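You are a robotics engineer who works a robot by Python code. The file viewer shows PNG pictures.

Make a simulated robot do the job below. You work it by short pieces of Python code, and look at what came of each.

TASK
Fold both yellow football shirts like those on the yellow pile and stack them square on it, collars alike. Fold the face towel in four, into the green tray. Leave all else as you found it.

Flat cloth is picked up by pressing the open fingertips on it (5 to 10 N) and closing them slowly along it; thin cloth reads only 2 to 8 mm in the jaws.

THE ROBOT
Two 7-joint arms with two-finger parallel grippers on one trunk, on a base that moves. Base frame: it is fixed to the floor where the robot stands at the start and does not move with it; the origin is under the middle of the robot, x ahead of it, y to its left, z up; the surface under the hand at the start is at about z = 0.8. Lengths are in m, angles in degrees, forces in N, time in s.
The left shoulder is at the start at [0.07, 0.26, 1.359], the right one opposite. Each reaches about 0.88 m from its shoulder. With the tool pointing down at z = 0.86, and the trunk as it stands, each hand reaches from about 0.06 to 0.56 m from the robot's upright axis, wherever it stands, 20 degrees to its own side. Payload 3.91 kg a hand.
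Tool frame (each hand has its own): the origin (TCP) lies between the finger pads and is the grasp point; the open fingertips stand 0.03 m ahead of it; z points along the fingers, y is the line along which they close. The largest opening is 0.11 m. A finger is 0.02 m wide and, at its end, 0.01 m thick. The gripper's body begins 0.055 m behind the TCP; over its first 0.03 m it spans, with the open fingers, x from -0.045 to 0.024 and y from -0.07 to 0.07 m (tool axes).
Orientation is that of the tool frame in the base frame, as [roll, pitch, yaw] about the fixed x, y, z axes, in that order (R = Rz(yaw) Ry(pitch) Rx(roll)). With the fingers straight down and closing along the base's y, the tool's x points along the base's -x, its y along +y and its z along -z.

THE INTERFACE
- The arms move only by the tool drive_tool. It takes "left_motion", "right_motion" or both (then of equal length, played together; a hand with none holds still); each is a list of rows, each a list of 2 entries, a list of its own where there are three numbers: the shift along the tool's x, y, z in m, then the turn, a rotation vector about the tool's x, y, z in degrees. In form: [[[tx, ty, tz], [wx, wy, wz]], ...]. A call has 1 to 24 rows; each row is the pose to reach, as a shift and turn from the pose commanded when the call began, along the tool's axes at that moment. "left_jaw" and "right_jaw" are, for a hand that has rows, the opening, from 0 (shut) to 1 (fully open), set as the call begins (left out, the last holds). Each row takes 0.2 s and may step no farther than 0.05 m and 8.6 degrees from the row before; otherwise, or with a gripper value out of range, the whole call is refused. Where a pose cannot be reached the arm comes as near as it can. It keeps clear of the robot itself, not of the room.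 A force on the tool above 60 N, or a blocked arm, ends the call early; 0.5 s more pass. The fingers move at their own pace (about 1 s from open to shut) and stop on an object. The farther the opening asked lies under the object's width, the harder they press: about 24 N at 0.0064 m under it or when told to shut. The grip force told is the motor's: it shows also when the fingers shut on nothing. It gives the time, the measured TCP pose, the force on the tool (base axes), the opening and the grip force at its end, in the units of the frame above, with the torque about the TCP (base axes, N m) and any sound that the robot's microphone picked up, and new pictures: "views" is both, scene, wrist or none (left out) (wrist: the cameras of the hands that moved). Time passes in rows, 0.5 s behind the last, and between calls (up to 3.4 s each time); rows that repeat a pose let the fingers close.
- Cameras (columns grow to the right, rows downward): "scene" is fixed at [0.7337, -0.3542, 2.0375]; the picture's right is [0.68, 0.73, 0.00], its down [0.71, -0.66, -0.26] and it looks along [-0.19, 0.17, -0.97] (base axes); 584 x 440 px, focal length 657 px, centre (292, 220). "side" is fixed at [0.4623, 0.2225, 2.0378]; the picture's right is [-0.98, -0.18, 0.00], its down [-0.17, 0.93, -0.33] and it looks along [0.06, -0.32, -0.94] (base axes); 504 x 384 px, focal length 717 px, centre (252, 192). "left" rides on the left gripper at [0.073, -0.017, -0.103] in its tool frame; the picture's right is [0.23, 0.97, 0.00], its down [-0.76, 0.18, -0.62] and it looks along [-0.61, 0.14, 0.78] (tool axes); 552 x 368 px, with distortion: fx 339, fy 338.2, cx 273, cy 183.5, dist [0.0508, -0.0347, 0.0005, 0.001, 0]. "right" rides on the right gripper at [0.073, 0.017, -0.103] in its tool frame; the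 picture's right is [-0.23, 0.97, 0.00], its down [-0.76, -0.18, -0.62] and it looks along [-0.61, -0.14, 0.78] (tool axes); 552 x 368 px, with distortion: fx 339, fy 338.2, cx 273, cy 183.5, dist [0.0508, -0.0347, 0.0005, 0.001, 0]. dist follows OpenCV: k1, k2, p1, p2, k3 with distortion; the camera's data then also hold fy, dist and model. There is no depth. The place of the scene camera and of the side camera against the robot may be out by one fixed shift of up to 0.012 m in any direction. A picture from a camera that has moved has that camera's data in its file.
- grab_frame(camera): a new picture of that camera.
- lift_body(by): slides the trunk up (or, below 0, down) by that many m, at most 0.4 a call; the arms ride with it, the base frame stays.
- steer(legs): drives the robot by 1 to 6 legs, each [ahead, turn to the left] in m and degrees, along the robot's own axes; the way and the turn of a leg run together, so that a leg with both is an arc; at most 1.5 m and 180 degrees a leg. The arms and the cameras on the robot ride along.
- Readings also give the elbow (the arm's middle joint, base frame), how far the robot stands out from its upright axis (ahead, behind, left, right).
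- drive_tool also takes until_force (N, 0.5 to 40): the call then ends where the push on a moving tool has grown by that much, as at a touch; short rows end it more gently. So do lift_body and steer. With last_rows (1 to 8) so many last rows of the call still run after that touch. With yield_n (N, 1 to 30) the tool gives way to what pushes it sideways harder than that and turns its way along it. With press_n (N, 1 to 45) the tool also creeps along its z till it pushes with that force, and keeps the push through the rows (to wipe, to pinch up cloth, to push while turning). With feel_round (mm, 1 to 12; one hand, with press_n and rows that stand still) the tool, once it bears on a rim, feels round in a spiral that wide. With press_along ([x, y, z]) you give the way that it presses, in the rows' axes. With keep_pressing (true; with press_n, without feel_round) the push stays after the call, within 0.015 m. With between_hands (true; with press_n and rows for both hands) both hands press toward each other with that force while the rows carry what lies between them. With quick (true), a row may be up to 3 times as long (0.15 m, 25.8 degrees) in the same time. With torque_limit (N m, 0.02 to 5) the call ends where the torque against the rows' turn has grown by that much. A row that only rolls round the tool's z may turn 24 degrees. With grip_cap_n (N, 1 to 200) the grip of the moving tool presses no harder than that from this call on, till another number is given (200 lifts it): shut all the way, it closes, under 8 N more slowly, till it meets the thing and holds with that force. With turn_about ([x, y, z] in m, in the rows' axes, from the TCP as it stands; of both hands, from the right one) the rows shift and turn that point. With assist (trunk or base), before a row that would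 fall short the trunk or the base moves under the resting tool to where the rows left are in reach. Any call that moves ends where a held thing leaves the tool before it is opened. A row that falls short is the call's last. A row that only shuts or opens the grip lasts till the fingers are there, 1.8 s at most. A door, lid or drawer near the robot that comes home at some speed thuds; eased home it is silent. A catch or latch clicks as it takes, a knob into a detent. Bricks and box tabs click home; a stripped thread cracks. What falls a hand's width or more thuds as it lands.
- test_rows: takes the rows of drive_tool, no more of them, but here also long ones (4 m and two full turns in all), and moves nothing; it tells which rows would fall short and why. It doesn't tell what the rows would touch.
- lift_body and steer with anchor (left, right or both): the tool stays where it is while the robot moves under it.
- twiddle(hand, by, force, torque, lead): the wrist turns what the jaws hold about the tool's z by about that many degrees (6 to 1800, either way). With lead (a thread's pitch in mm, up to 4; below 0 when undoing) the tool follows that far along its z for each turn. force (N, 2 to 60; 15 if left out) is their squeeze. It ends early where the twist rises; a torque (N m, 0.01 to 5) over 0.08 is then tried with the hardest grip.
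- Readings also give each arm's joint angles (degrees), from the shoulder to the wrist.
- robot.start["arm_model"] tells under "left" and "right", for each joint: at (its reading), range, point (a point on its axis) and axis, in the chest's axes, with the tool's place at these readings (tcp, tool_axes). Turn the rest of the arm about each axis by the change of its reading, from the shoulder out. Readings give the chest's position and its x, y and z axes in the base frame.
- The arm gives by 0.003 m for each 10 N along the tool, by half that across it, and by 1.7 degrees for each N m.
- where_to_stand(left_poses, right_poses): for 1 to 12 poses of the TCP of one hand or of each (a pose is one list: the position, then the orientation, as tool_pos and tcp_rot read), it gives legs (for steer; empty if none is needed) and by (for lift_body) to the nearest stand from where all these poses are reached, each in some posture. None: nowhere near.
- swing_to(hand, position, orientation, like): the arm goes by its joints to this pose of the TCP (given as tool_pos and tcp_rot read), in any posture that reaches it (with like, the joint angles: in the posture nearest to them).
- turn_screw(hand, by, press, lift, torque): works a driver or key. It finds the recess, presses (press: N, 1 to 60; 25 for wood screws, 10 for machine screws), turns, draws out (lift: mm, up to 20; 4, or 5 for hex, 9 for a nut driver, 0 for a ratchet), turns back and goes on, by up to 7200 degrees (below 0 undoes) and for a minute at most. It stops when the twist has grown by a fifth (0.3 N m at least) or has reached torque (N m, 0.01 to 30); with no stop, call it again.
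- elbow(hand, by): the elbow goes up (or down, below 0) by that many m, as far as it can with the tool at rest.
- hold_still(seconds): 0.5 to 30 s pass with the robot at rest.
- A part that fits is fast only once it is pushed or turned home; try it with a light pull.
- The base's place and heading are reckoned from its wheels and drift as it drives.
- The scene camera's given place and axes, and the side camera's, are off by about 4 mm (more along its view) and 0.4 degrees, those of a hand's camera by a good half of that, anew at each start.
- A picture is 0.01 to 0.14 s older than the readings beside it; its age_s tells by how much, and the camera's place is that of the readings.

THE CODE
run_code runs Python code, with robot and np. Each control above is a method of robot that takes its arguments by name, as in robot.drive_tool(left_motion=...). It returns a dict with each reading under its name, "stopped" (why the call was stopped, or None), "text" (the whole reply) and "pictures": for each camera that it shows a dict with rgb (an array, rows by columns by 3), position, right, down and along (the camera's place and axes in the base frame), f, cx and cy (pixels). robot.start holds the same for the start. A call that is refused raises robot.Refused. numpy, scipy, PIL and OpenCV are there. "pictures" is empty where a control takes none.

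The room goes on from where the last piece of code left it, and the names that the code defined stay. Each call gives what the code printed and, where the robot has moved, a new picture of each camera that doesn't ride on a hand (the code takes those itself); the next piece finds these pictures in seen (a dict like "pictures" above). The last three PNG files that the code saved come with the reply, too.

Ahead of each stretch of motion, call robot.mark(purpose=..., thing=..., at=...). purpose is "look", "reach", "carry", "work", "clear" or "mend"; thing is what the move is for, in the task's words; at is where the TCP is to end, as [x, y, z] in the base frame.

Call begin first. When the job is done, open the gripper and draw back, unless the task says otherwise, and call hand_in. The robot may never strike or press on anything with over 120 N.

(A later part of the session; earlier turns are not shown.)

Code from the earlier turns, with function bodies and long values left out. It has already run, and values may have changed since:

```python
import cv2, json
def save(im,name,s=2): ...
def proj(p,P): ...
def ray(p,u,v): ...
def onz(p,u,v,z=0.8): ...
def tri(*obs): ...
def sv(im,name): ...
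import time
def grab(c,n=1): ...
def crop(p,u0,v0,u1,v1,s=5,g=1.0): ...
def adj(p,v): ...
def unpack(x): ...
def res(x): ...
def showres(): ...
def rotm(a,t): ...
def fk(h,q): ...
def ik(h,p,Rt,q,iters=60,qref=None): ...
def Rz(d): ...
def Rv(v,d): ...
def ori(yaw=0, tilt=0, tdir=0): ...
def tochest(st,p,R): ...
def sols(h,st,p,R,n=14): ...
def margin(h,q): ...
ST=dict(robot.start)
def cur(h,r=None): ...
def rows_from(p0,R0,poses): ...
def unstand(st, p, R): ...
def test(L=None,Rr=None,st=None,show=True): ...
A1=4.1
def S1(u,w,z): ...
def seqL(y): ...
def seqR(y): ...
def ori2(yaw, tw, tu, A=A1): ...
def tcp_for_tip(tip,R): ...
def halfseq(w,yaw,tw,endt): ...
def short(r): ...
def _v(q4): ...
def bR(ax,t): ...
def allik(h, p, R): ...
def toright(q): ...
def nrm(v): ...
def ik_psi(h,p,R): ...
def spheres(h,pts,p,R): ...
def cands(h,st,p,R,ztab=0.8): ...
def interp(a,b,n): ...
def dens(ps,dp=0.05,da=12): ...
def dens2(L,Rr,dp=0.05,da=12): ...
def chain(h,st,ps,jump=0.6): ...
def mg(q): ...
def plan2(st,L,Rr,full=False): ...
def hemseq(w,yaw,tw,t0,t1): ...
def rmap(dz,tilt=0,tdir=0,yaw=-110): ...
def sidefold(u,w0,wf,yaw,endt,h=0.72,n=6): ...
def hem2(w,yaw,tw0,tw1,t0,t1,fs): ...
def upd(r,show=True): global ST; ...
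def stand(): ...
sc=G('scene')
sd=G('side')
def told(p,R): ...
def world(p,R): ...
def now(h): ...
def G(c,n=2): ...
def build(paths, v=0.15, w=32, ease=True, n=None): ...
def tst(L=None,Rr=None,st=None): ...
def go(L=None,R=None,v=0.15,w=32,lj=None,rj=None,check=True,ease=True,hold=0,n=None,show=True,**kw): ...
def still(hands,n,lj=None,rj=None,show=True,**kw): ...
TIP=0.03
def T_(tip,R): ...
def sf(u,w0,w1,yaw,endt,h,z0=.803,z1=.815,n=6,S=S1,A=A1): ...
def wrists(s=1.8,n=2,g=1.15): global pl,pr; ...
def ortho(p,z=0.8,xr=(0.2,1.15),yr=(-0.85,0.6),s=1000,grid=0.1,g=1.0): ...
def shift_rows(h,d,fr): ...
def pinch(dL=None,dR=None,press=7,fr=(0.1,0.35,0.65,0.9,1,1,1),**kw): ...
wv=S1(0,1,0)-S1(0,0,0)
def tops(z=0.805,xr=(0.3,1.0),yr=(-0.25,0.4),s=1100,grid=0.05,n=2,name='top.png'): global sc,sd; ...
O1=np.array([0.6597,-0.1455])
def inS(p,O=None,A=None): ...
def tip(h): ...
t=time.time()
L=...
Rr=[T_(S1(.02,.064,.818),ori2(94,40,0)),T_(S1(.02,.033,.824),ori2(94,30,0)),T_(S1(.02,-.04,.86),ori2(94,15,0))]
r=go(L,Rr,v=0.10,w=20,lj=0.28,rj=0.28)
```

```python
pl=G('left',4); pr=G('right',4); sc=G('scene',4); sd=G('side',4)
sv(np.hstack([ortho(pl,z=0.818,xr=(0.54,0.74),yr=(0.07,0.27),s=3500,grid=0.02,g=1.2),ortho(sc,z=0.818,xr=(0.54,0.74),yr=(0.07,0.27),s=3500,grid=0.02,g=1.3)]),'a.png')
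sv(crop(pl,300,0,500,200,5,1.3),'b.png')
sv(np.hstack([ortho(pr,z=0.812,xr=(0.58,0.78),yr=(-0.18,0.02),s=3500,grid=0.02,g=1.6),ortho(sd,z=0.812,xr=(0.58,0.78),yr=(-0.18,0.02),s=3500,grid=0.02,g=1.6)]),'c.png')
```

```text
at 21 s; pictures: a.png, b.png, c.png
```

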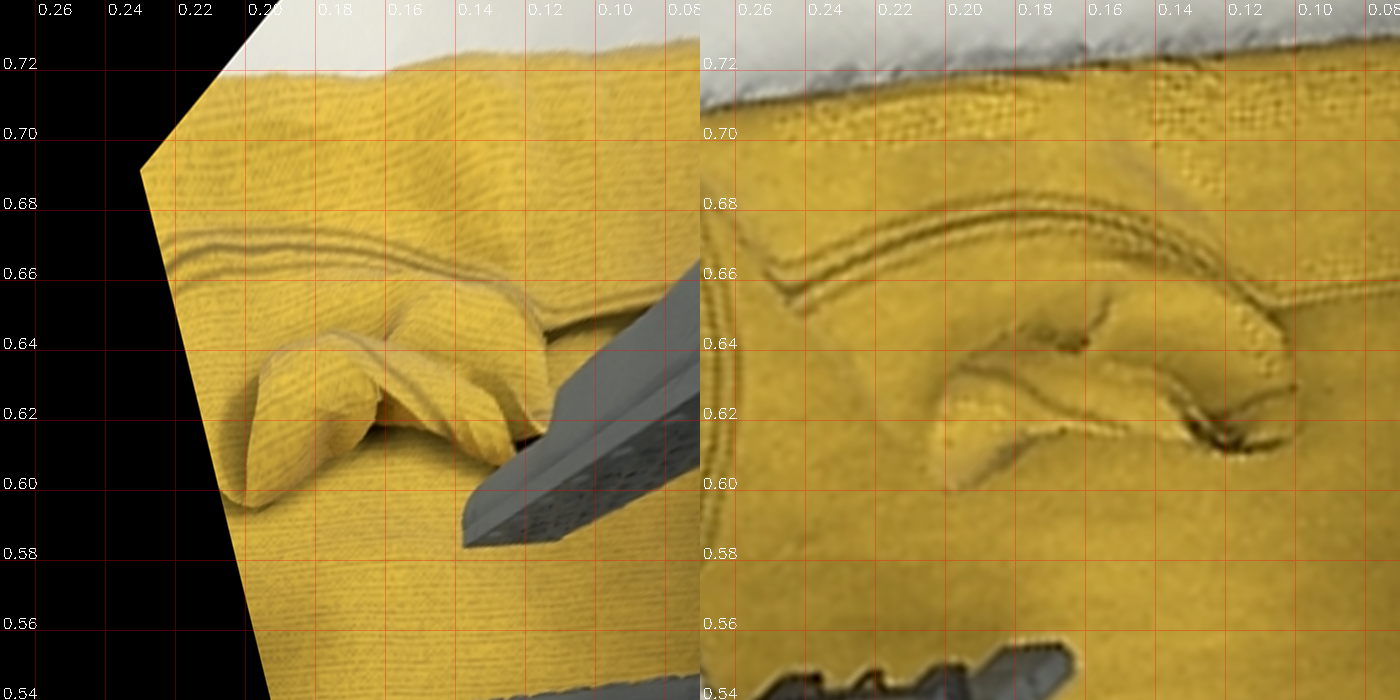

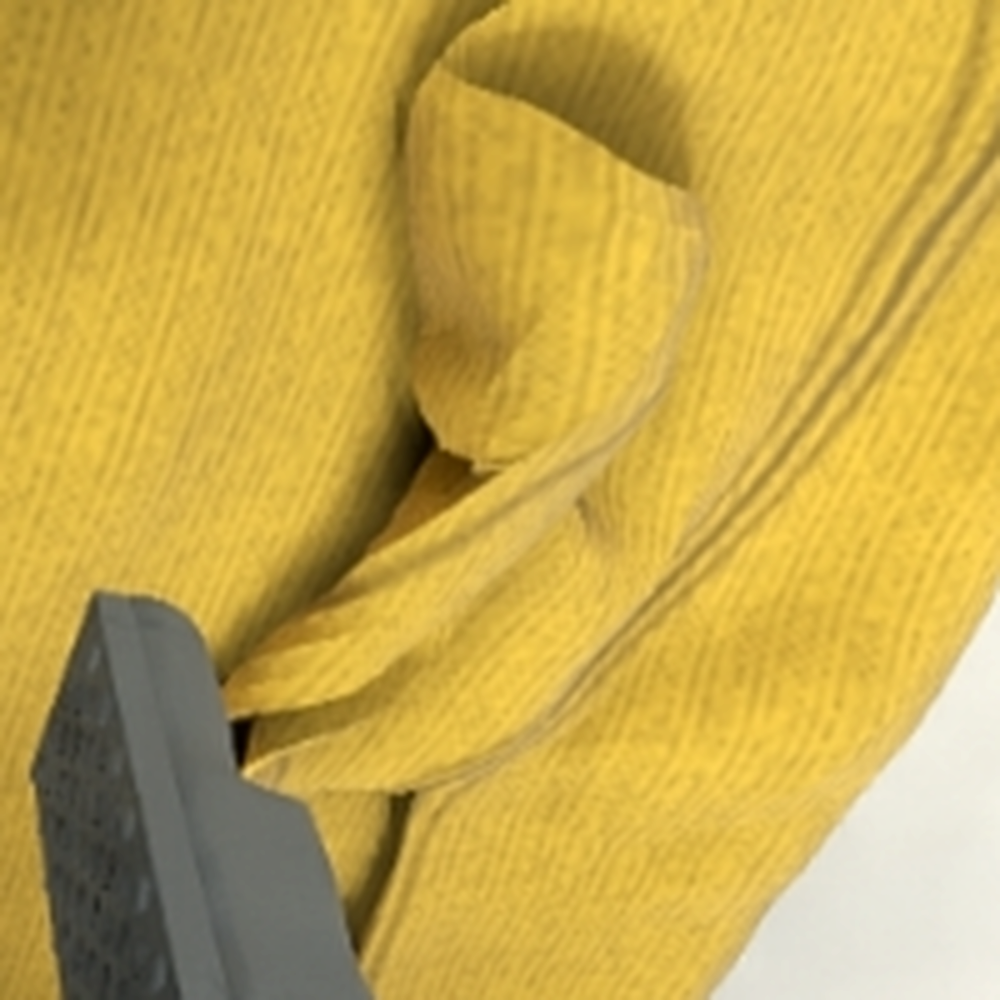

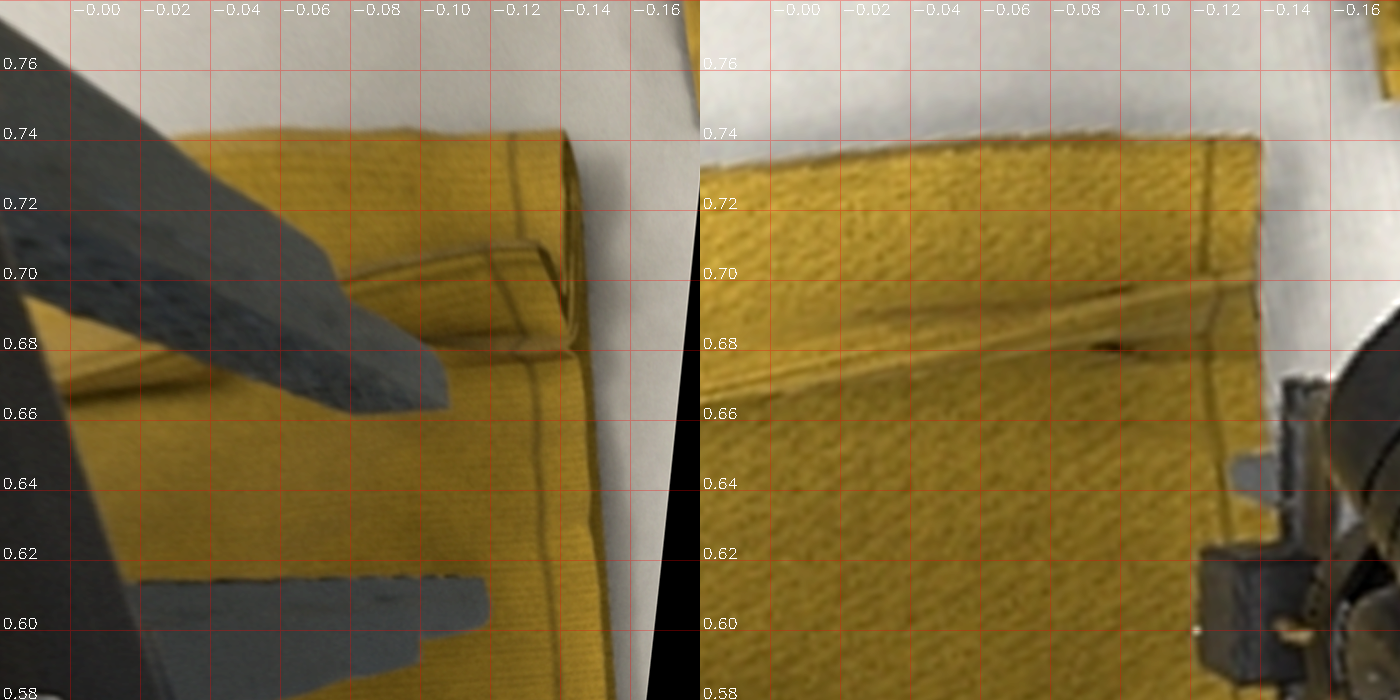

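```python
robot.mark(purpose='mend',thing='flat yellow shirt: smooth the turned-back sleeve tip and hem edge',at=[0.555,0.178,0.845])
L=[T_([.615,.18,.862],ori2(-86,8,0)),T_([.660,.188,.845],ori2(-86,5,0)),T_([.658,.187,.822],ori2(-86,5,0)),T_([.62,.185,.819],ori2(-86,8,0)),T_([.585,.183,.815],ori2(-86,10,0)),T_([.55,.181,.815],ori2(-86,10,0)),T_([.50,.175,.85],ori2(-86,5,0))]
Rr=[T_([.685,-.124,.858],ori2(94,8,0)),T_([.725,-.121,.842],ori2(94,5,0)),T_([.723,-.121,.818],ori2(94,5,0)),T_([.69,-.123,.816],ori2(94,8,0)),T_([.665,-.125,.813],ori2(94,10,0)),T_([.638,-.127,.813],ori2(94,10,0)),T_([.58,-.131,.85],ori2(94,5,0))]
r=go(L,Rr,v=0.11,lj=0.03,rj=0.03)
wrists(2); tops()
```

```text
t 25.7 stopped: None ["left joints allow a turn about the tool's z of: [70.0, -40.0]", "right joints allow a turn about the tool's z of: [60.0, -280.0]"] base [0.216, -0.063, 9.3] zc 1.3592
   L [0.4974, 0.1733, 0.8797] [174.7, -0.2, 93.7] F [0.0, -0.2, -0.4] op 0.0026 g 0.1 q [-15, -5, -4, 126, -22, -107, -72]
   R [0.5744, -0.1328, 0.8802] [-174.9, 0.2, -86.6] F [0.0, 0.3, 0.0] op 0.0036 g 0.1 q [71, 14, -117, 117, -71, -36, 108]
at 26 s; pictures: scene, side, wr.png, top.png
```

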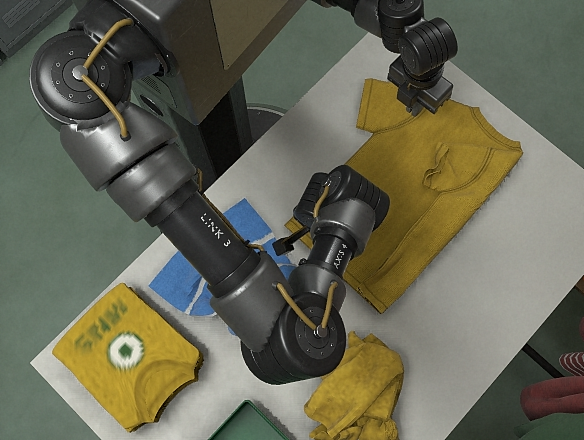

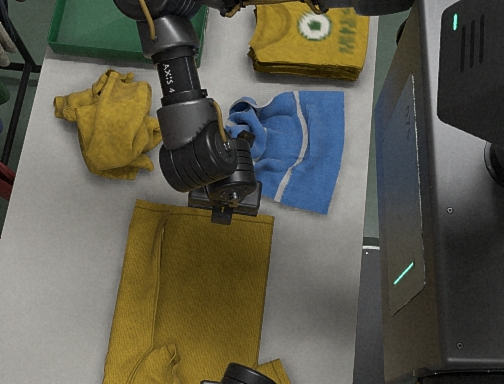

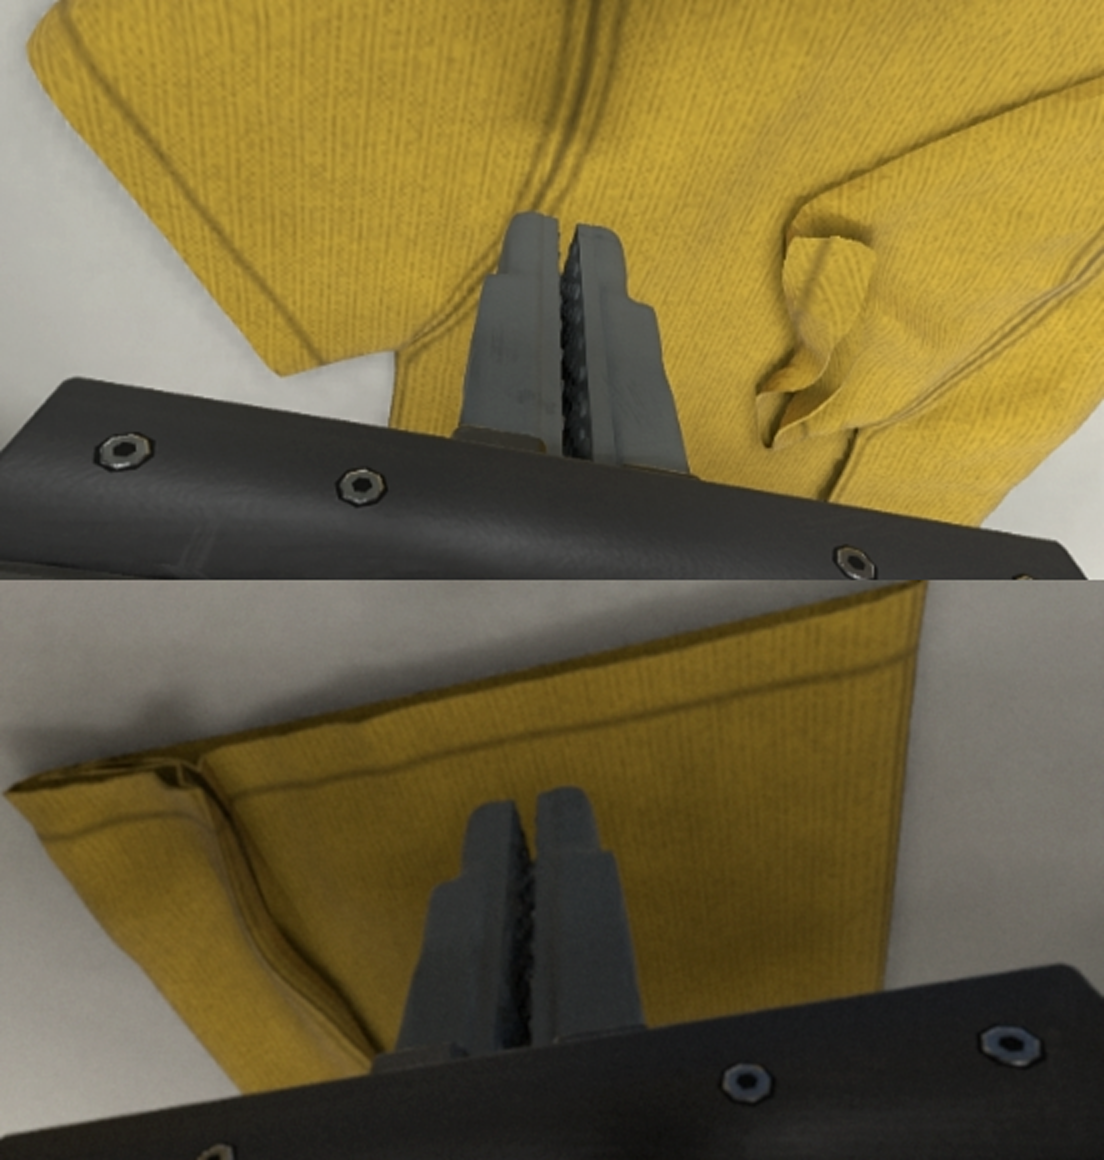

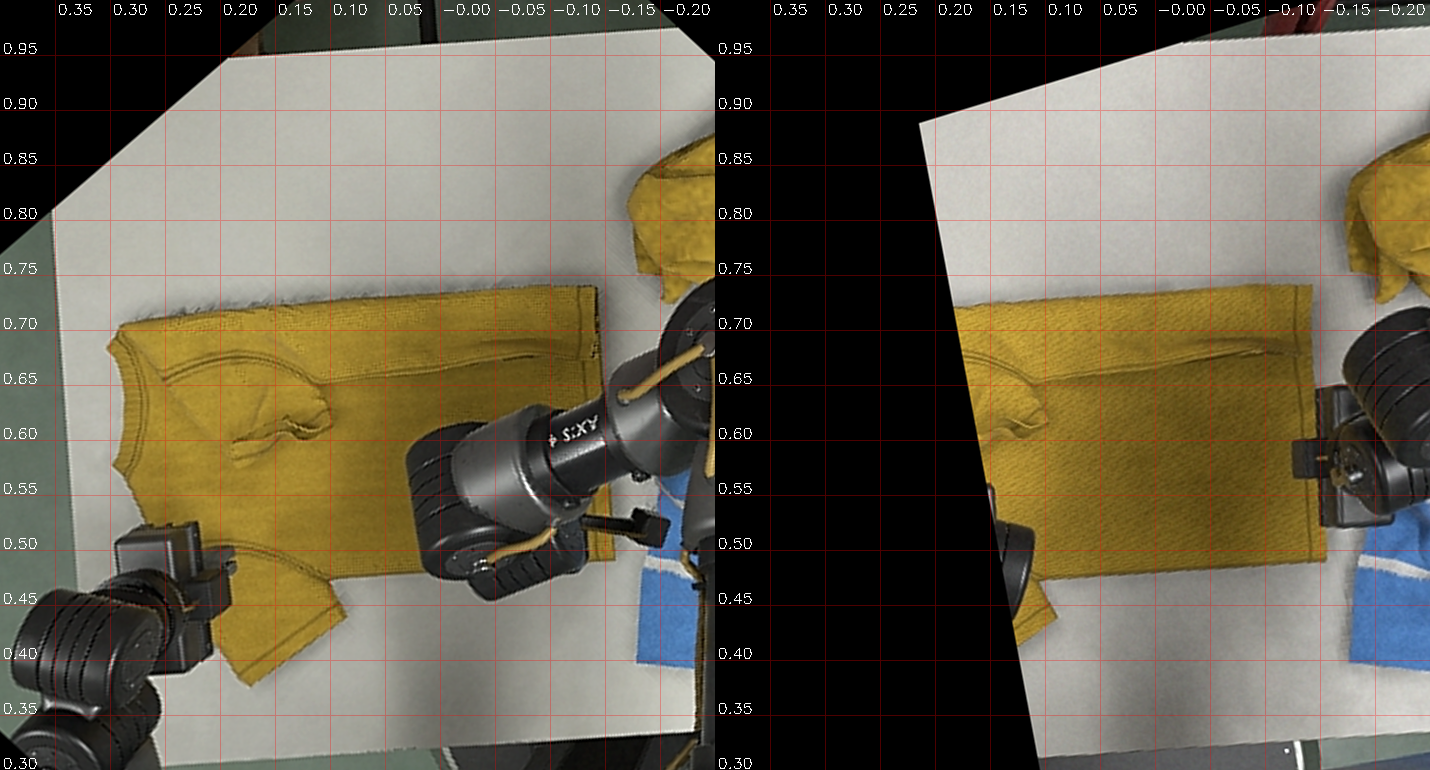

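```python
print('hi',inS([.377,.172]),'lo',inS([.437,.086]),'hemN',inS(onz(pr,925/2,(578-580)/2,0.805)),inS([.491,-.158]))
for yl in [-86,-110]:
    Lpre=[T_(S1(.328,-.243,.835),ori(yl)),T_(S1(.328,-.243,.803),ori(yl))]
    Rpre=[T_(S1(.02,-.1545,.835),ori(94)),T_(S1(.02,-.1545,.803),ori(94))]
    for et,h in [(15,.095),(0,.08)]:
        L=Lpre+sf(.328,-.235,.02,yl,et,h,z1=.82)+[T_(S1(.328,.07,.82),ori(yl))]; Rr=Rpre+sf(.02,-.145,-.066,94,et,.03)+[T_(S1(.02,-.01,.815),ori(94))]
        print(yl,et,tst(L,Rr))
st=stand()
r_,a,b=plan2(st,L,Rr,True); print(r_); print(np.degrees(a[0][0]).round(0))
```

```text
hi [ 0.3369 -0.2593] lo [ 0.2468 -0.2056] hemN [-0.0028 -0.1662] [-0.0004 -0.1692]
-86 15 left : row 4, 5, 6, 7, 8, 9 (row 4: joint 6 at its end ; short by 0.047 m and 2.0 degrees; AP; )
-86 0 left : row 4, 5, 6, 7 (row 4: joint 6 at its end ; short by 0.009 m and 0.0 degrees; AP; )
-110 15 left : row 4, 5, 6, 7, 8, 9 (row 4: joint 6 at its end ; short by 0.047 m and 2.0 degrees; AP; )
-110 0 left : row 4, 5, 6, 7 (row 4: joint 6 at its end ; short by 0.009 m and 0.0 degrees; AP; )
('ok', np.float64(0.167), 0, 12, 20)
[[  57.   22. -119.  132.  -82.  -50.   86.]
 [  63.   18. -128.  132.  -72.  -50.   86.]
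 [  60.   20. -123.  132.  -77.  -50.   86.]
 [  70.   11. -141.  132.  -57.  -50.   86.]
 [  68.   13. -137.  132.  -62.  -50.   86.]
 [  66.   16. -133.  132.  -67.  -50.   86.]
 [  73.    8. -145.  132.  -52.  -50.   86.]]
at 26 s; pictures: scene, side
```

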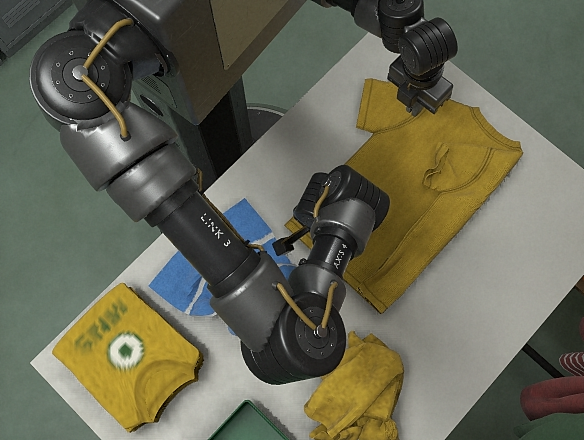

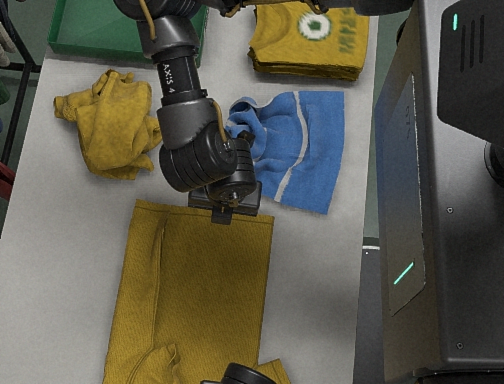

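```python
def swingsim(h,q1,n=11):
    q0=np.radians(ST[h+'_joint angles']); st=stand(); Rb=Rz(st[2]); o=np.array([st[0],st[1],st[3]])
    for t in np.linspace(0,1,n):
        x,R,pts,_=fk(h,q0+(np.radians(q1)-q0)*t); print('%.1f'%t,'tip',(Rb@(x+0.03*R[:,2])+o).round(3),'z',(Rb@R[:,2]).round(2),'elbow',(Rb@pts[3]+o).round(2),'w5',(Rb@pts[4]+o).round(2))
tp=T_(S1(.328,-.243,.855),ori(-86))
q,C,_=cands('left',stand(),*told(*tp)); print(np.degrees(q).round(0))
qb=np.degrees(q[(q[:,2]<-1.5)][np.argmax(mg(q[q[:,2]<-1.5]))]); print(qb)
swingsim('left',qb)
```

```text
[[ -40.   -6.   -2.  138.  -34. -100.  -64.]
 [ -39.    6.  -12.  138.  -16.  -99.  -68.]
 [ -34.   21.  -25.  139.    8.  -99.  -72.]
 [ -30.  -10.    0.  136.  -29. -107.  -74.]
 [ -30.   -3.   -7.  136.  -20. -107.  -73.]
 [ -29.    0.  -10.  136.  -15. -108.  -72.]
 [ -27.    7.  -17.  136.   -7. -108.  -71.]
 [ -26.   10.  -21.  136.   -2. -108.  -71.]
 [ -28.    4.  -14.  136.  -11. -108.  -72.]
 [ -25.   13.  -25.  136.    2. -108.  -70.]
 [ -23.   16.  -29.  136.    7. -108.  -70.]
 [ -22.   19.  -33.  136.   11. -108.  -69.]
 [ -17.   25.  -41.  136.   20. -107.  -68.]
 [ -22.   35.  -45.  138.   35. -100.  -77.]
 [ -23.   34.  -44.  138.   34. -100.  -76.]
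 [ -15.   27.  -46.  136.   24. -107.  -68.]
 [  -5.   33.  -61.  136.   38. -107.  -66.]
 [  -9.   31.  -56.  136.   33. -107.  -67.]
 [   2.   36.  -73.  136.   47. -107.  -65.]
 [  -2.   35.  -67.  136.   42. -107.  -66.]
 [   6.   37.  -79.  136.   51. -107.  -65.]
 [  15.   38.  -92.  136.   61. -106.  -64.]
 [  11.   38.  -85.  136.   56. -106.  -65.]
 [  24.   37. -104.  136.   70. -106.  -63.]
 [  19.   38.  -98.  136.   65. -106.  -64.]
 [  28.   36. -111.  136.   75. -105.  -63.]
 [  32.   35. -117.  137.   80. -105.  -63.]
 [  64.   17. -127.  136.  -78.  -49.  117.]
 [  72.   10. -140.  136.  -62.  -49.  116.]
 [  70.   12. -136.  136.  -67.  -49.  116.]
 [  67.   14. -131.  136.  -72.  -49.  117.]
 [  74.    7. -144.  136.  -56.  -50.  115.]
 [  80.   19. -142.  138.  -53.  -45.  102.]
 [ 158.  145.  135.  138.   35. -100.  -77.]]
[  14.9956   37.7948  -91.6317  136.179    60.659  -106.1029  -64.1406]
0.0 tip [0.501 0.174 0.85 ] z [ 0.09  0.01 -1.  ] elbow [0.18 0.16 0.99] w5 [0.41 0.19 1.04]
0.1 tip [0.524 0.156 0.869] z [ 0.16 -0.   -0.99] elbow [0.2  0.19 0.98] w5 [0.42 0.18 1.05]
0.2 tip [0.536 0.137 0.884] z [ 0.2  -0.02 -0.98] elbow [0.21 0.21 0.98] w5 [0.43 0.16 1.06]
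0.3 tip [0.54  0.119 0.893] z [ 0.23 -0.04 -0.97] elbow [0.23 0.24 0.98] w5 [0.43 0.15 1.07]
0.4 tip [0.534 0.106 0.898] z [ 0.24 -0.06 -0.97] elbow [0.24 0.27 0.98] w5 [0.42 0.14 1.07]
0.5 tip [0.522 0.097 0.898] z [ 0.23 -0.08 -0.97] elbow [0.25 0.29 0.99] w5 [0.41 0.14 1.07]
0.6 tip [0.504 0.095 0.893] z [ 0.21 -0.08 -0.97] elbow [0.26 0.32 1.  ] w5 [0.4  0.14 1.07]
0.7 tip [0.481 0.101 0.885] z [ 0.17 -0.08 -0.98] elbow [0.27 0.35 1.01] w5 [0.38 0.15 1.07]
0.8 tip [0.454 0.114 0.874] z [ 0.12 -0.06 -0.99] elbow [0.28 0.37 1.02] w5 [0.36 0.16 1.06]
0.9 tip [0.425 0.135 0.864] z [ 0.07 -0.04 -1.  ] elbow [0.29 0.4  1.03] w5 [0.34 0.17 1.06]
1.0 tip [0.393 0.164 0.855] z [ 0. -0. -1.] elbow [0.29 0.42 1.05] w5 [0.32 0.19 1.05]
at 26 s; pictures: none, as the robot has not moved
```

```python
swingsim('left',[67,14,-131,136,-72,-49,117])
st=stand(); st2=(st[0],st[1],st[2],st[3]+0.06)
L=[T_(S1(.328,-.243,.835),ori(-86)),T_(S1(.328,-.243,.803),ori(-86))]+sf(.328,-.235,.02,-86,10,.095,z1=.82)+[T_(S1(.328,.07,.82),ori(-86))]
Rr=Rpre+sf(.02,-.145,-.066,94,15,.03)+[T_(S1(.02,-.01,.815),ori(94))]
print(tst(L,Rr,st2))
for hd in [9.3,20]:
    r_=plan2((st[0],st[1],hd,st[3]),hem2(-.065,4,25,25,0,0,(0,.5)),hem2(.055,184,0,0,0,0,(0,.5)),True)
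    print(r_[0]); print(np.degrees(r_[1][0][0]).round(0)[::2])
```

```text
0.0 tip [0.501 0.174 0.85 ] z [ 0.09  0.01 -1.  ] elbow [0.18 0.16 0.99] w5 [0.41 0.19 1.04]
0.1 tip [0.583 0.105 0.907] z [ 0.36 -0.05 -0.93] elbow [0.24 0.17 0.98] w5 [0.45 0.15 1.07]
0.2 tip [0.627 0.028 0.968] z [ 0.55 -0.16 -0.82] elbow [0.28 0.19 0.98] w5 [0.47 0.12 1.11]
0.3 tip [ 0.63  -0.049  1.019] z [ 0.65 -0.32 -0.69] elbow [0.33 0.2  0.99] w5 [0.48 0.09 1.13]
0.4 tip [ 0.601 -0.113  1.046] z [ 0.64 -0.49 -0.6 ] elbow [0.38 0.22 1.  ] w5 [0.48 0.07 1.15]
0.5 tip [ 0.55  -0.154  1.044] z [ 0.54 -0.62 -0.57] elbow [0.42 0.24 1.02] w5 [0.47 0.05 1.16]
0.6 tip [ 0.493 -0.162  1.014] z [ 0.4  -0.68 -0.61] elbow [0.46 0.25 1.05] w5 [0.46 0.05 1.16]
0.7 tip [ 0.443 -0.132  0.965] z [ 0.25 -0.65 -0.72] elbow [0.49 0.27 1.08] w5 [0.45 0.05 1.15]
0.8 tip [ 0.409 -0.064  0.912] z [ 0.13 -0.52 -0.85] elbow [0.52 0.29 1.11] w5 [0.44 0.07 1.14]
0.9 tip [0.395 0.035 0.871] z [ 0.05 -0.3  -0.95] elbow [0.55 0.31 1.15] w5 [0.44 0.1  1.13]
1.0 tip [0.396 0.158 0.855] z [ 0.   -0.01 -1.  ] elbow [0.56 0.33 1.19] w5 [0.45 0.14 1.13]
left : row 5, 6 (row 5: joint 6 at its end ; short by 0.02 m and 1.0 degrees; AP; )
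('ok', np.float64(0.072), 0, 7, 10)
[[ 10. -18. -77.  72.  72. -71.   0.]
 [  9. -19. -76.  72.  72. -70.  -1.]
 [  5. -21. -69.  71.  73. -64.  -9.]
 [ 17. -14. -86.  74.  64. -80.  18.]
 [ 15. -15. -85.  74.  66. -78.  14.]
 [ 19. -12. -89.  76.  57. -82.  27.]
 [ 18. -13. -88.  75.  60. -81.  22.]
 [ 24.  -7. -89.  82.  21. -86.  63.]
 [ 23.  -7. -89.  81.  26. -86.  58.]
 [ 22.  -9. -90.  79.  42. -85.  43.]
 [ 25.  -6. -86.  83.   5. -87.  76.]
 [ 30.  -9. -81.  79. -45. -85. 122.]
 [ 28.  -8. -82.  81. -31. -86. 108.]
 [ 27.  -7. -82.  81. -26. -86. 104.]
 [ 26.  -6. -84.  82. -11. -87.  90.]
 [ 26.  -6. -85.  83.  -6. -87.  86.]
 [ 36. -13. -86.  74. -66. -78. 148.]
 [ 34. -12. -84.  75. -61. -81. 140.]
 [ 33. -11. -83.  76. -57. -82. 135.]
 [ 42. -16. -95.  72. -72. -71. 162.]
 [ 38. -14. -89.  73. -69. -76. 153.]]
('ok', np.float64(0.072), 0, 9, 22)
[[ 10. -21. -81.  67.  57. -71.   9.]
 [ 16. -18. -87.  70.  46. -77.  27.]
 [ 12. -20. -83.  68.  55. -73.  14.]
 [ 17. -17. -88.  71.  42. -78.  32.]
 [ 18. -16. -89.  72.  38. -79.  36.]
 [ 23. -14. -89.  75.   7. -82.  68.]
 [ 21. -14. -90.  74.  21. -81.  54.]
 [ 19. -16. -89.  73.  34. -80.  40.]
 [ 28. -15. -88.  74. -26. -81.  99.]
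 [ 27. -14. -88.  75. -17. -82.  91.]
 [ 26. -14. -88.  75. -12. -82.  86.]
 [ 25. -14. -88.  75.  -7. -82.  81.]
 [ 37. -20. -94.  68. -55. -73. 135.]
 [ 33. -17. -90.  70. -46. -77. 122.]
 [ 31. -16. -88.  72. -38. -79. 112.]
 [ 39. -21. -96.  67. -58. -71. 140.]]
at 26 s; pictures: scene, side
```

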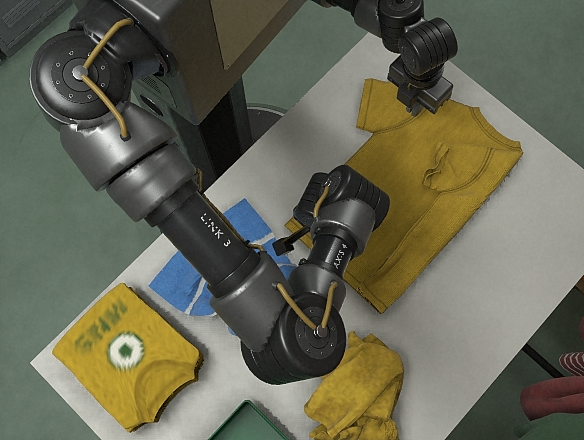

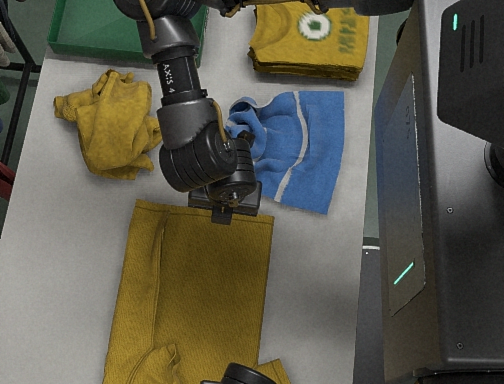

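```python
def sf2(u,w0,w1,yaw,tilts,h,z0=.803,z1=.815,S=None,A=None):
    S=S or S1; A=A1 if A is None else A; n=len(tilts); out=[]
    for f,t in zip(np.linspace(0,1,n+1)[1:],tilts):
        out.append(T_(S(u,w0+(w1-w0)*(1-np.cos(np.pi*f))/2,z0+(z1-z0)*f+h*np.sin(np.pi*f)),ori2(yaw,t,0,A)))
    return out
Lf=sf2(.328,-.235,.02,-86,[4,8,8,5,0,0],.095,z1=.82); Rf=sf2(.02,-.145,-.066,94,[-2,-5,-8,-12,-15,-18],.03)
Lpre=[T_(S1(.328,-.238,.835),ori(-86)),T_(S1(.328,-.243,.815),ori(-86))]
Rpre=[T_(S1(.02,-.150,.835),ori(94)),T_(S1(.02,-.154,.815),ori(94))]
print(tst(Lpre+Lf,Rpre+Rf))
robot.mark(purpose='reach',thing='flat yellow shirt: near sleeve tip and hem corner',at=[float(a) for a in S1(.328,-.243,.832)])
r=go(Lpre,Rpre,v=0.16,lj=0.23,rj=0.22)
wrists(2)
def foot(im,h,z,xr,yr,s):
    p,R=now(h); op=ST[h+'_opening']; t=p+TIP*R[:,2]
    for sg in (1,-1):
        c=[t+R[:,0]*a+R[:,1]*sg*(op/2+b) for a,b in [(-.01,0),(.01,0),(.01,.01),(-.01,.01)]]
        cv2.polylines(im,[np.array([[(yr[1]-q[1])*s,(xr[1]-q[0])*s] for q in c]).round().astype(np.int32)],True,(0,255,255),1)
    return im
def near(z=0.805,r=0.08,s=4200,hands=('left','right'),g=1.3,name='a.png'):
    ims=[]
    for h in hands:
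        t=tip(h); xr=(t[0]-r,t[0]+r); yr=(t[1]-r,t[1]+r)
        ims.append(foot(ortho(pl if h=='left' else pr,z,xr,yr,s,0.02,g),h,z,xr,yr,s))
    sv(np.hstack(ims),name)
near()
```

```text
left : row 6 (row 6: joint 6 at its end ; short by 0.044 m and 3.0 degrees; AP; )
t 27.5 stopped: None ["left joints allow a turn about the tool's z of: [100.0, -240.0]", "right joints allow a turn about the tool's z of: [60.0, -290.0]"] base [0.216, -0.063, 9.3] zc 1.3582
   L [0.3924, 0.1643, 0.8451] [179.9, 0.2, 93.2] F [0.0, -0.2, -0.1] op 0.0257 g 0.1 q [-30, -2, -5, 129, -25, -100, -68]
   R [0.5014, -0.1385, 0.8451] [179.9, -0.2, -86.6] F [-0.2, 0.3, 0.1] op 0.0248 g 0.1 q [64, 11, -120, 118, -70, -39, 112]
at 27 s; pictures: scene, side, wr.png, a.png
```

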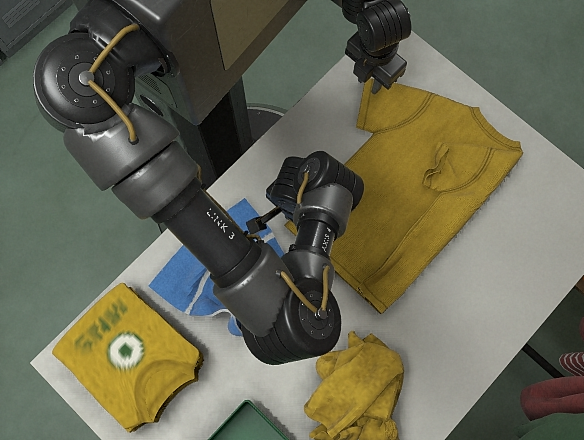

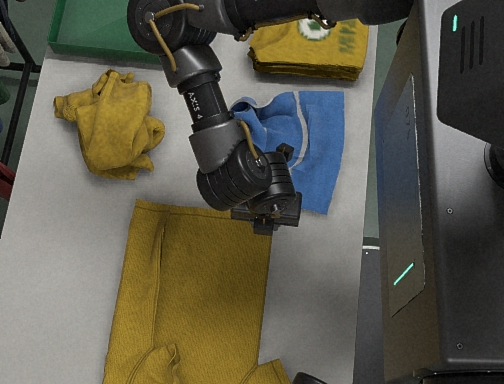

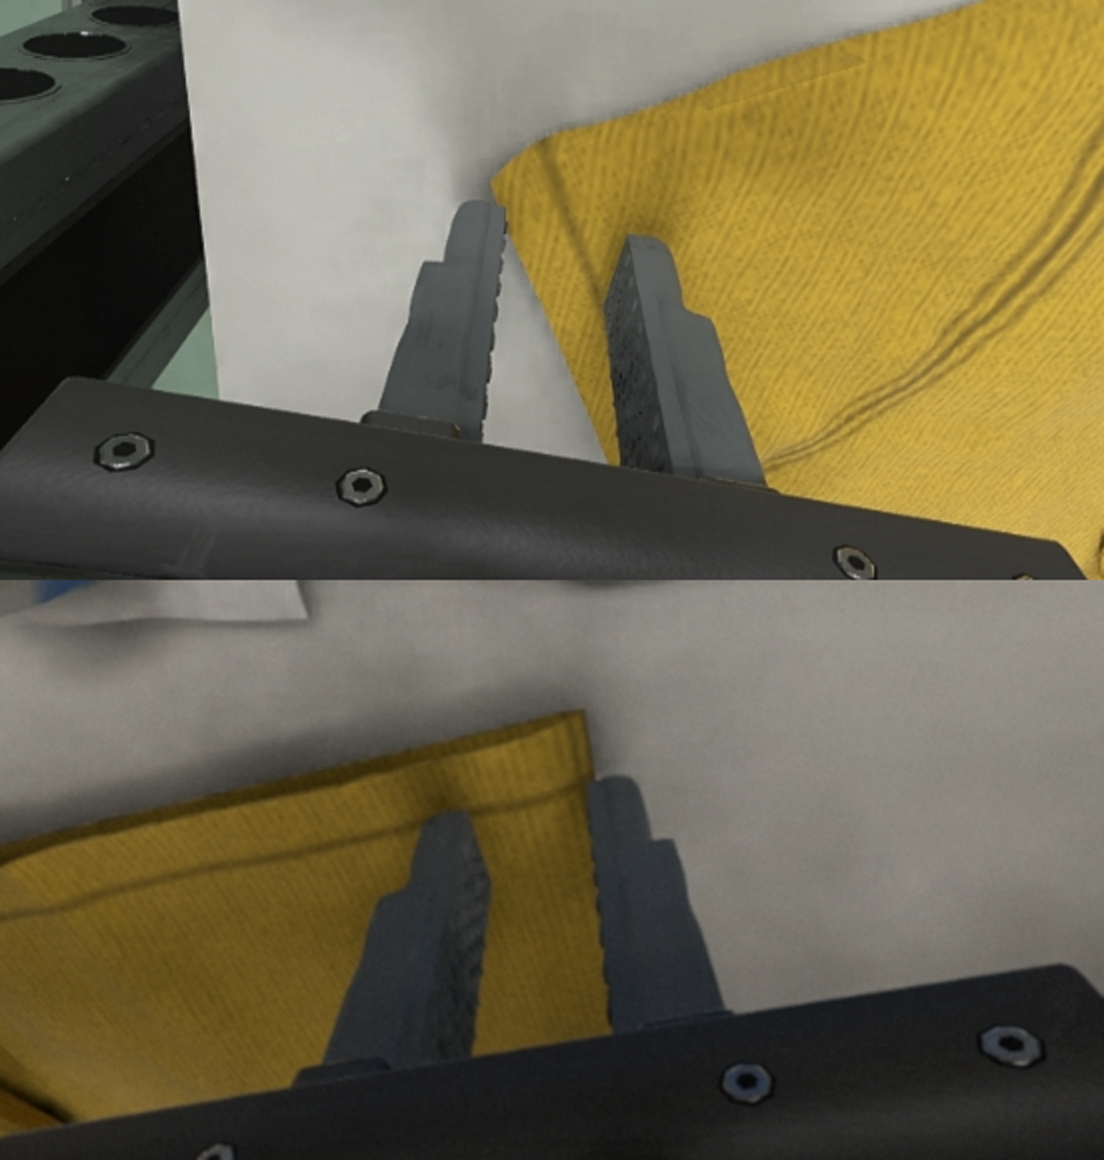

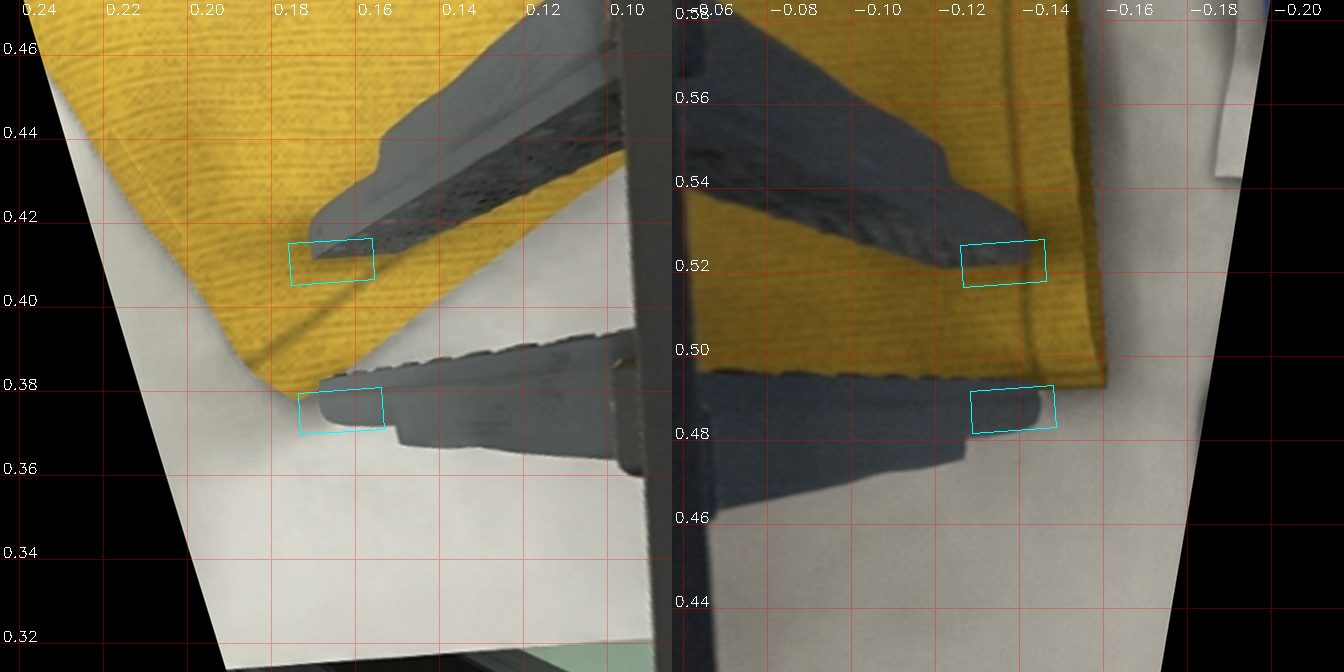

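```python
st=stand()
for dz in [0,0.05]:
  for tl,h in [([4,8,8,5,0,0],.095),([0,0,0,0,0,0],.08),([8,15,18,15,5,0],.09),([0,0,0,0,0,0],.065),([5,10,14,12,4,0],.075),([10,20,25,20,10,0],.09)]:
    L=[T_(S1(.332,-.24,.803),ori(-86))]+sf2(.332,-.23,.015,-86,tl,h,z1=.82); Rr=[T_(S1(.02,-.151,.803),ori(94))]+Rf
    print(dz,tl,h,tst(L,Rr,(st[0],st[1],st[2],st[3]+dz)))
```

```text
0 [4, 8, 8, 5, 0, 0] 0.095 left : row 5 (row 5: joint 6 at its end ; short by 0.053 m and 3.0 degrees; AP; )
0 [0, 0, 0, 0, 0, 0] 0.08 left : row 3, 4, 5, 6 (row 3: joint 6 at its end ; short by 0.01 m and 0.0 degrees; AP; )
0 [8, 15, 18, 15, 5, 0] 0.09 every row is in reach
0 [0, 0, 0, 0, 0, 0] 0.065 left : row 4, 5 (row 4: joint 6 at its end ; short by 0.042 m and 0.0 degrees; AP; )
0 [5, 10, 14, 12, 4, 0] 0.075 every row is in reach
0 [10, 20, 25, 20, 10, 0] 0.09 every row is in reach
0.05 [4, 8, 8, 5, 0, 0] 0.095 every row is in reach
0.05 [0, 0, 0, 0, 0, 0] 0.08 every row is in reach
0.05 [8, 15, 18, 15, 5, 0] 0.09 every row is in reach
0.05 [0, 0, 0, 0, 0, 0] 0.065 every row is in reach
0.05 [5, 10, 14, 12, 4, 0] 0.075 every row is in reach
0.05 [10, 20, 25, 20, 10, 0] 0.09 every row is in reach
at 27 s; pictures: scene, side
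```

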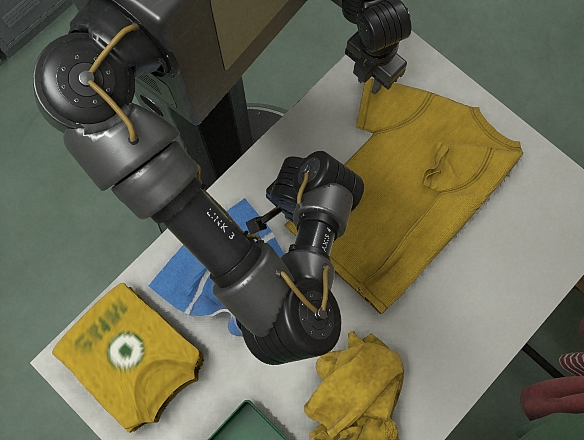

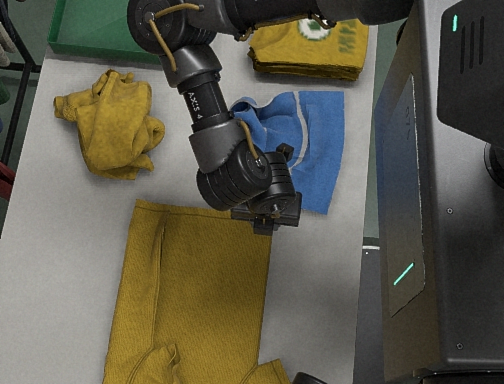

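```python
r=go([T_(S1(.333,-.240,.808),ori(-86))],[T_(S1(.02,-.151,.808),ori(94))],n=1,hold=3,press_n=7)
robot.mark(purpose='work',thing='flat yellow shirt: pinch the near side',at=[float(a) for a in S1(.333,-.23,.832)])
r=pinch(0.010*wv,0.010*wv,fr=(0.9,1,1,1))
wrists(2); tops()
```

```text
t 28.8 stopped: None ["left joints allow a turn about the tool's z of: [100.0, -250.0]", "right joints allow a turn about the tool's z of: [70.0, -280.0]"] base [0.216, -0.063, 9.3] zc 1.3584
   L [0.396, 0.1692, 0.8322] [180.0, -0.2, 93.7] F [-0.4, 1.3, 8.1] op 0.0257 g 0.0 q [-29, -1, -5, 126, -25, -98, -67]
   R [0.5042, -0.1376, 0.832] [179.9, 0.2, -86.2] F [-0.1, 0.2, 7.2] op 0.0248 g 0.1 q [62, 12, -120, 115, -67, -40, 107]
t 29.9 stopped: None ["left joints allow a turn about the tool's z of: [100.0, -250.0]", "right joints allow a turn about the tool's z of: [70.0, -280.0]"] base [0.216, -0.063, 9.3] zc 1.3582
   L [0.4056, 0.17, 0.8324] [-180.0, 0.0, 93.8] F [-0.2, 0.4, 5.4] op 0.0 g 12.2 q [-28, -2, -4, 126, -24, -99, -68]
   R [0.5133, -0.1366, 0.8321] [-179.9, 0.2, -86.1] F [-1.5, 0.3, 7.5] op 0.0026 g 3.3 q [63, 13, -120, 114, -67, -39, 105]
at 30 s; pictures: scene, side, wr.png, top.png
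```

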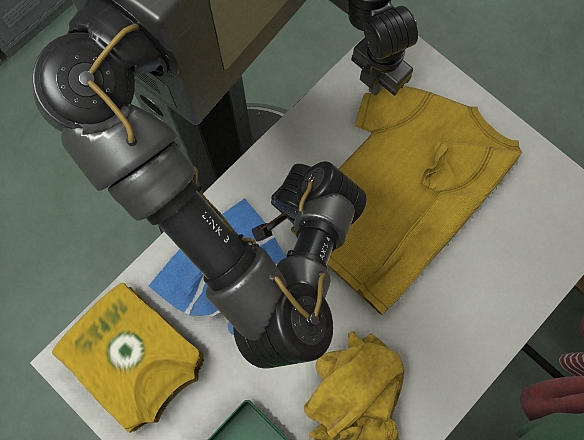

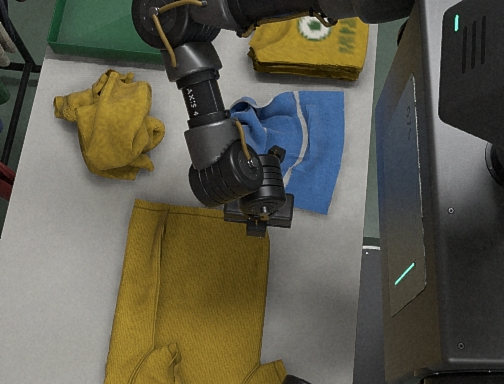

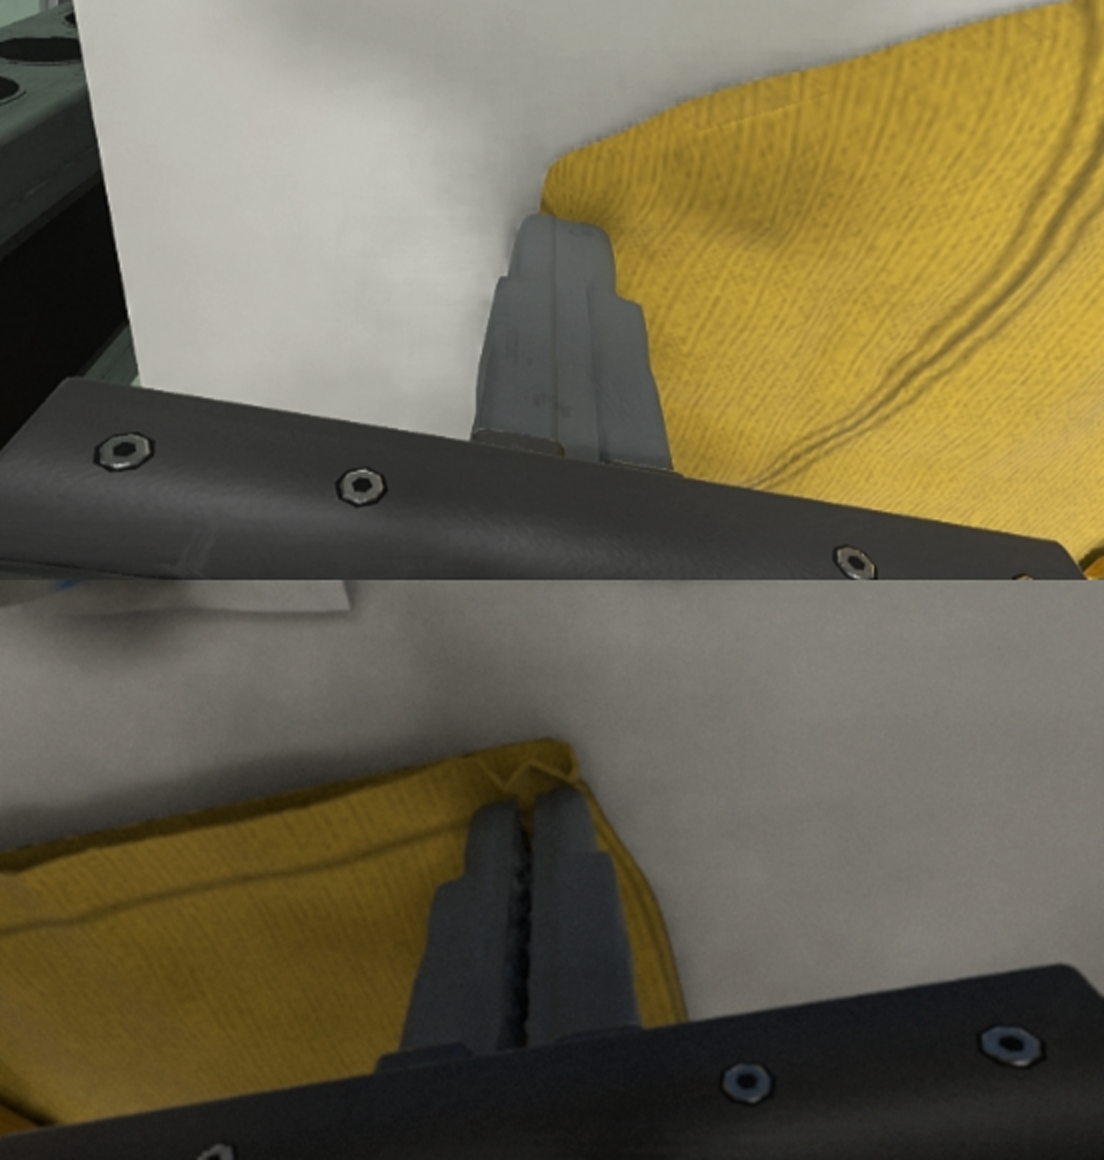

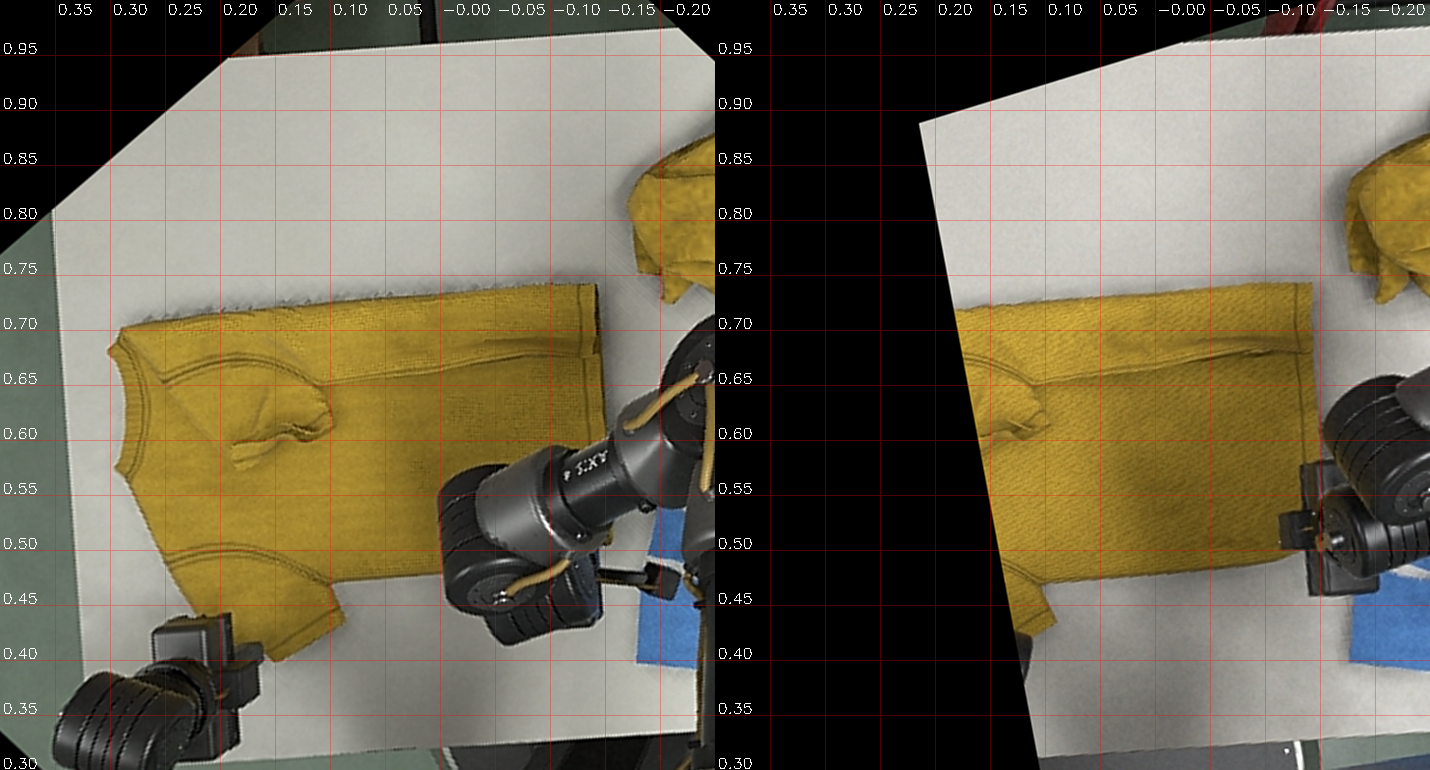

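```python
robot.mark(purpose='mend',thing='flat yellow shirt: near sleeve, pinch anew',at=[float(a) for a in S1(.333,-.222,.845)])
r=go([T_(S1(.333,-.230,.816),ori(-86)),T_(S1(.333,-.222,.816),ori(-86))],None,n=3,lj=0.33)
pl=G('left',2); near(hands=('left',)); save(pl['rgb'],'wr.png',2)
```

```text
t 31.0 stopped: None ["left joints allow a turn about the tool's z of: [100.0, -250.0]"] base [0.216, -0.063, 9.3] zc 1.3582
   L [0.4139, 0.1702, 0.8435] [-179.7, -0.3, 93.3] F [0.1, -0.4, -0.3] op 0.036 g 0.2 q [-26, -3, -4, 127, -24, -102, -70]
   R [0.5135, -0.1364, 0.8322] [180.0, 0.2, -86.1] F [-1.8, 0.1, 6.7] op 0.0026 g 3.6 q [63, 13, -120, 114, -67, -39, 105]
at 31 s; pictures: scene, side, a.png, wr.png
```

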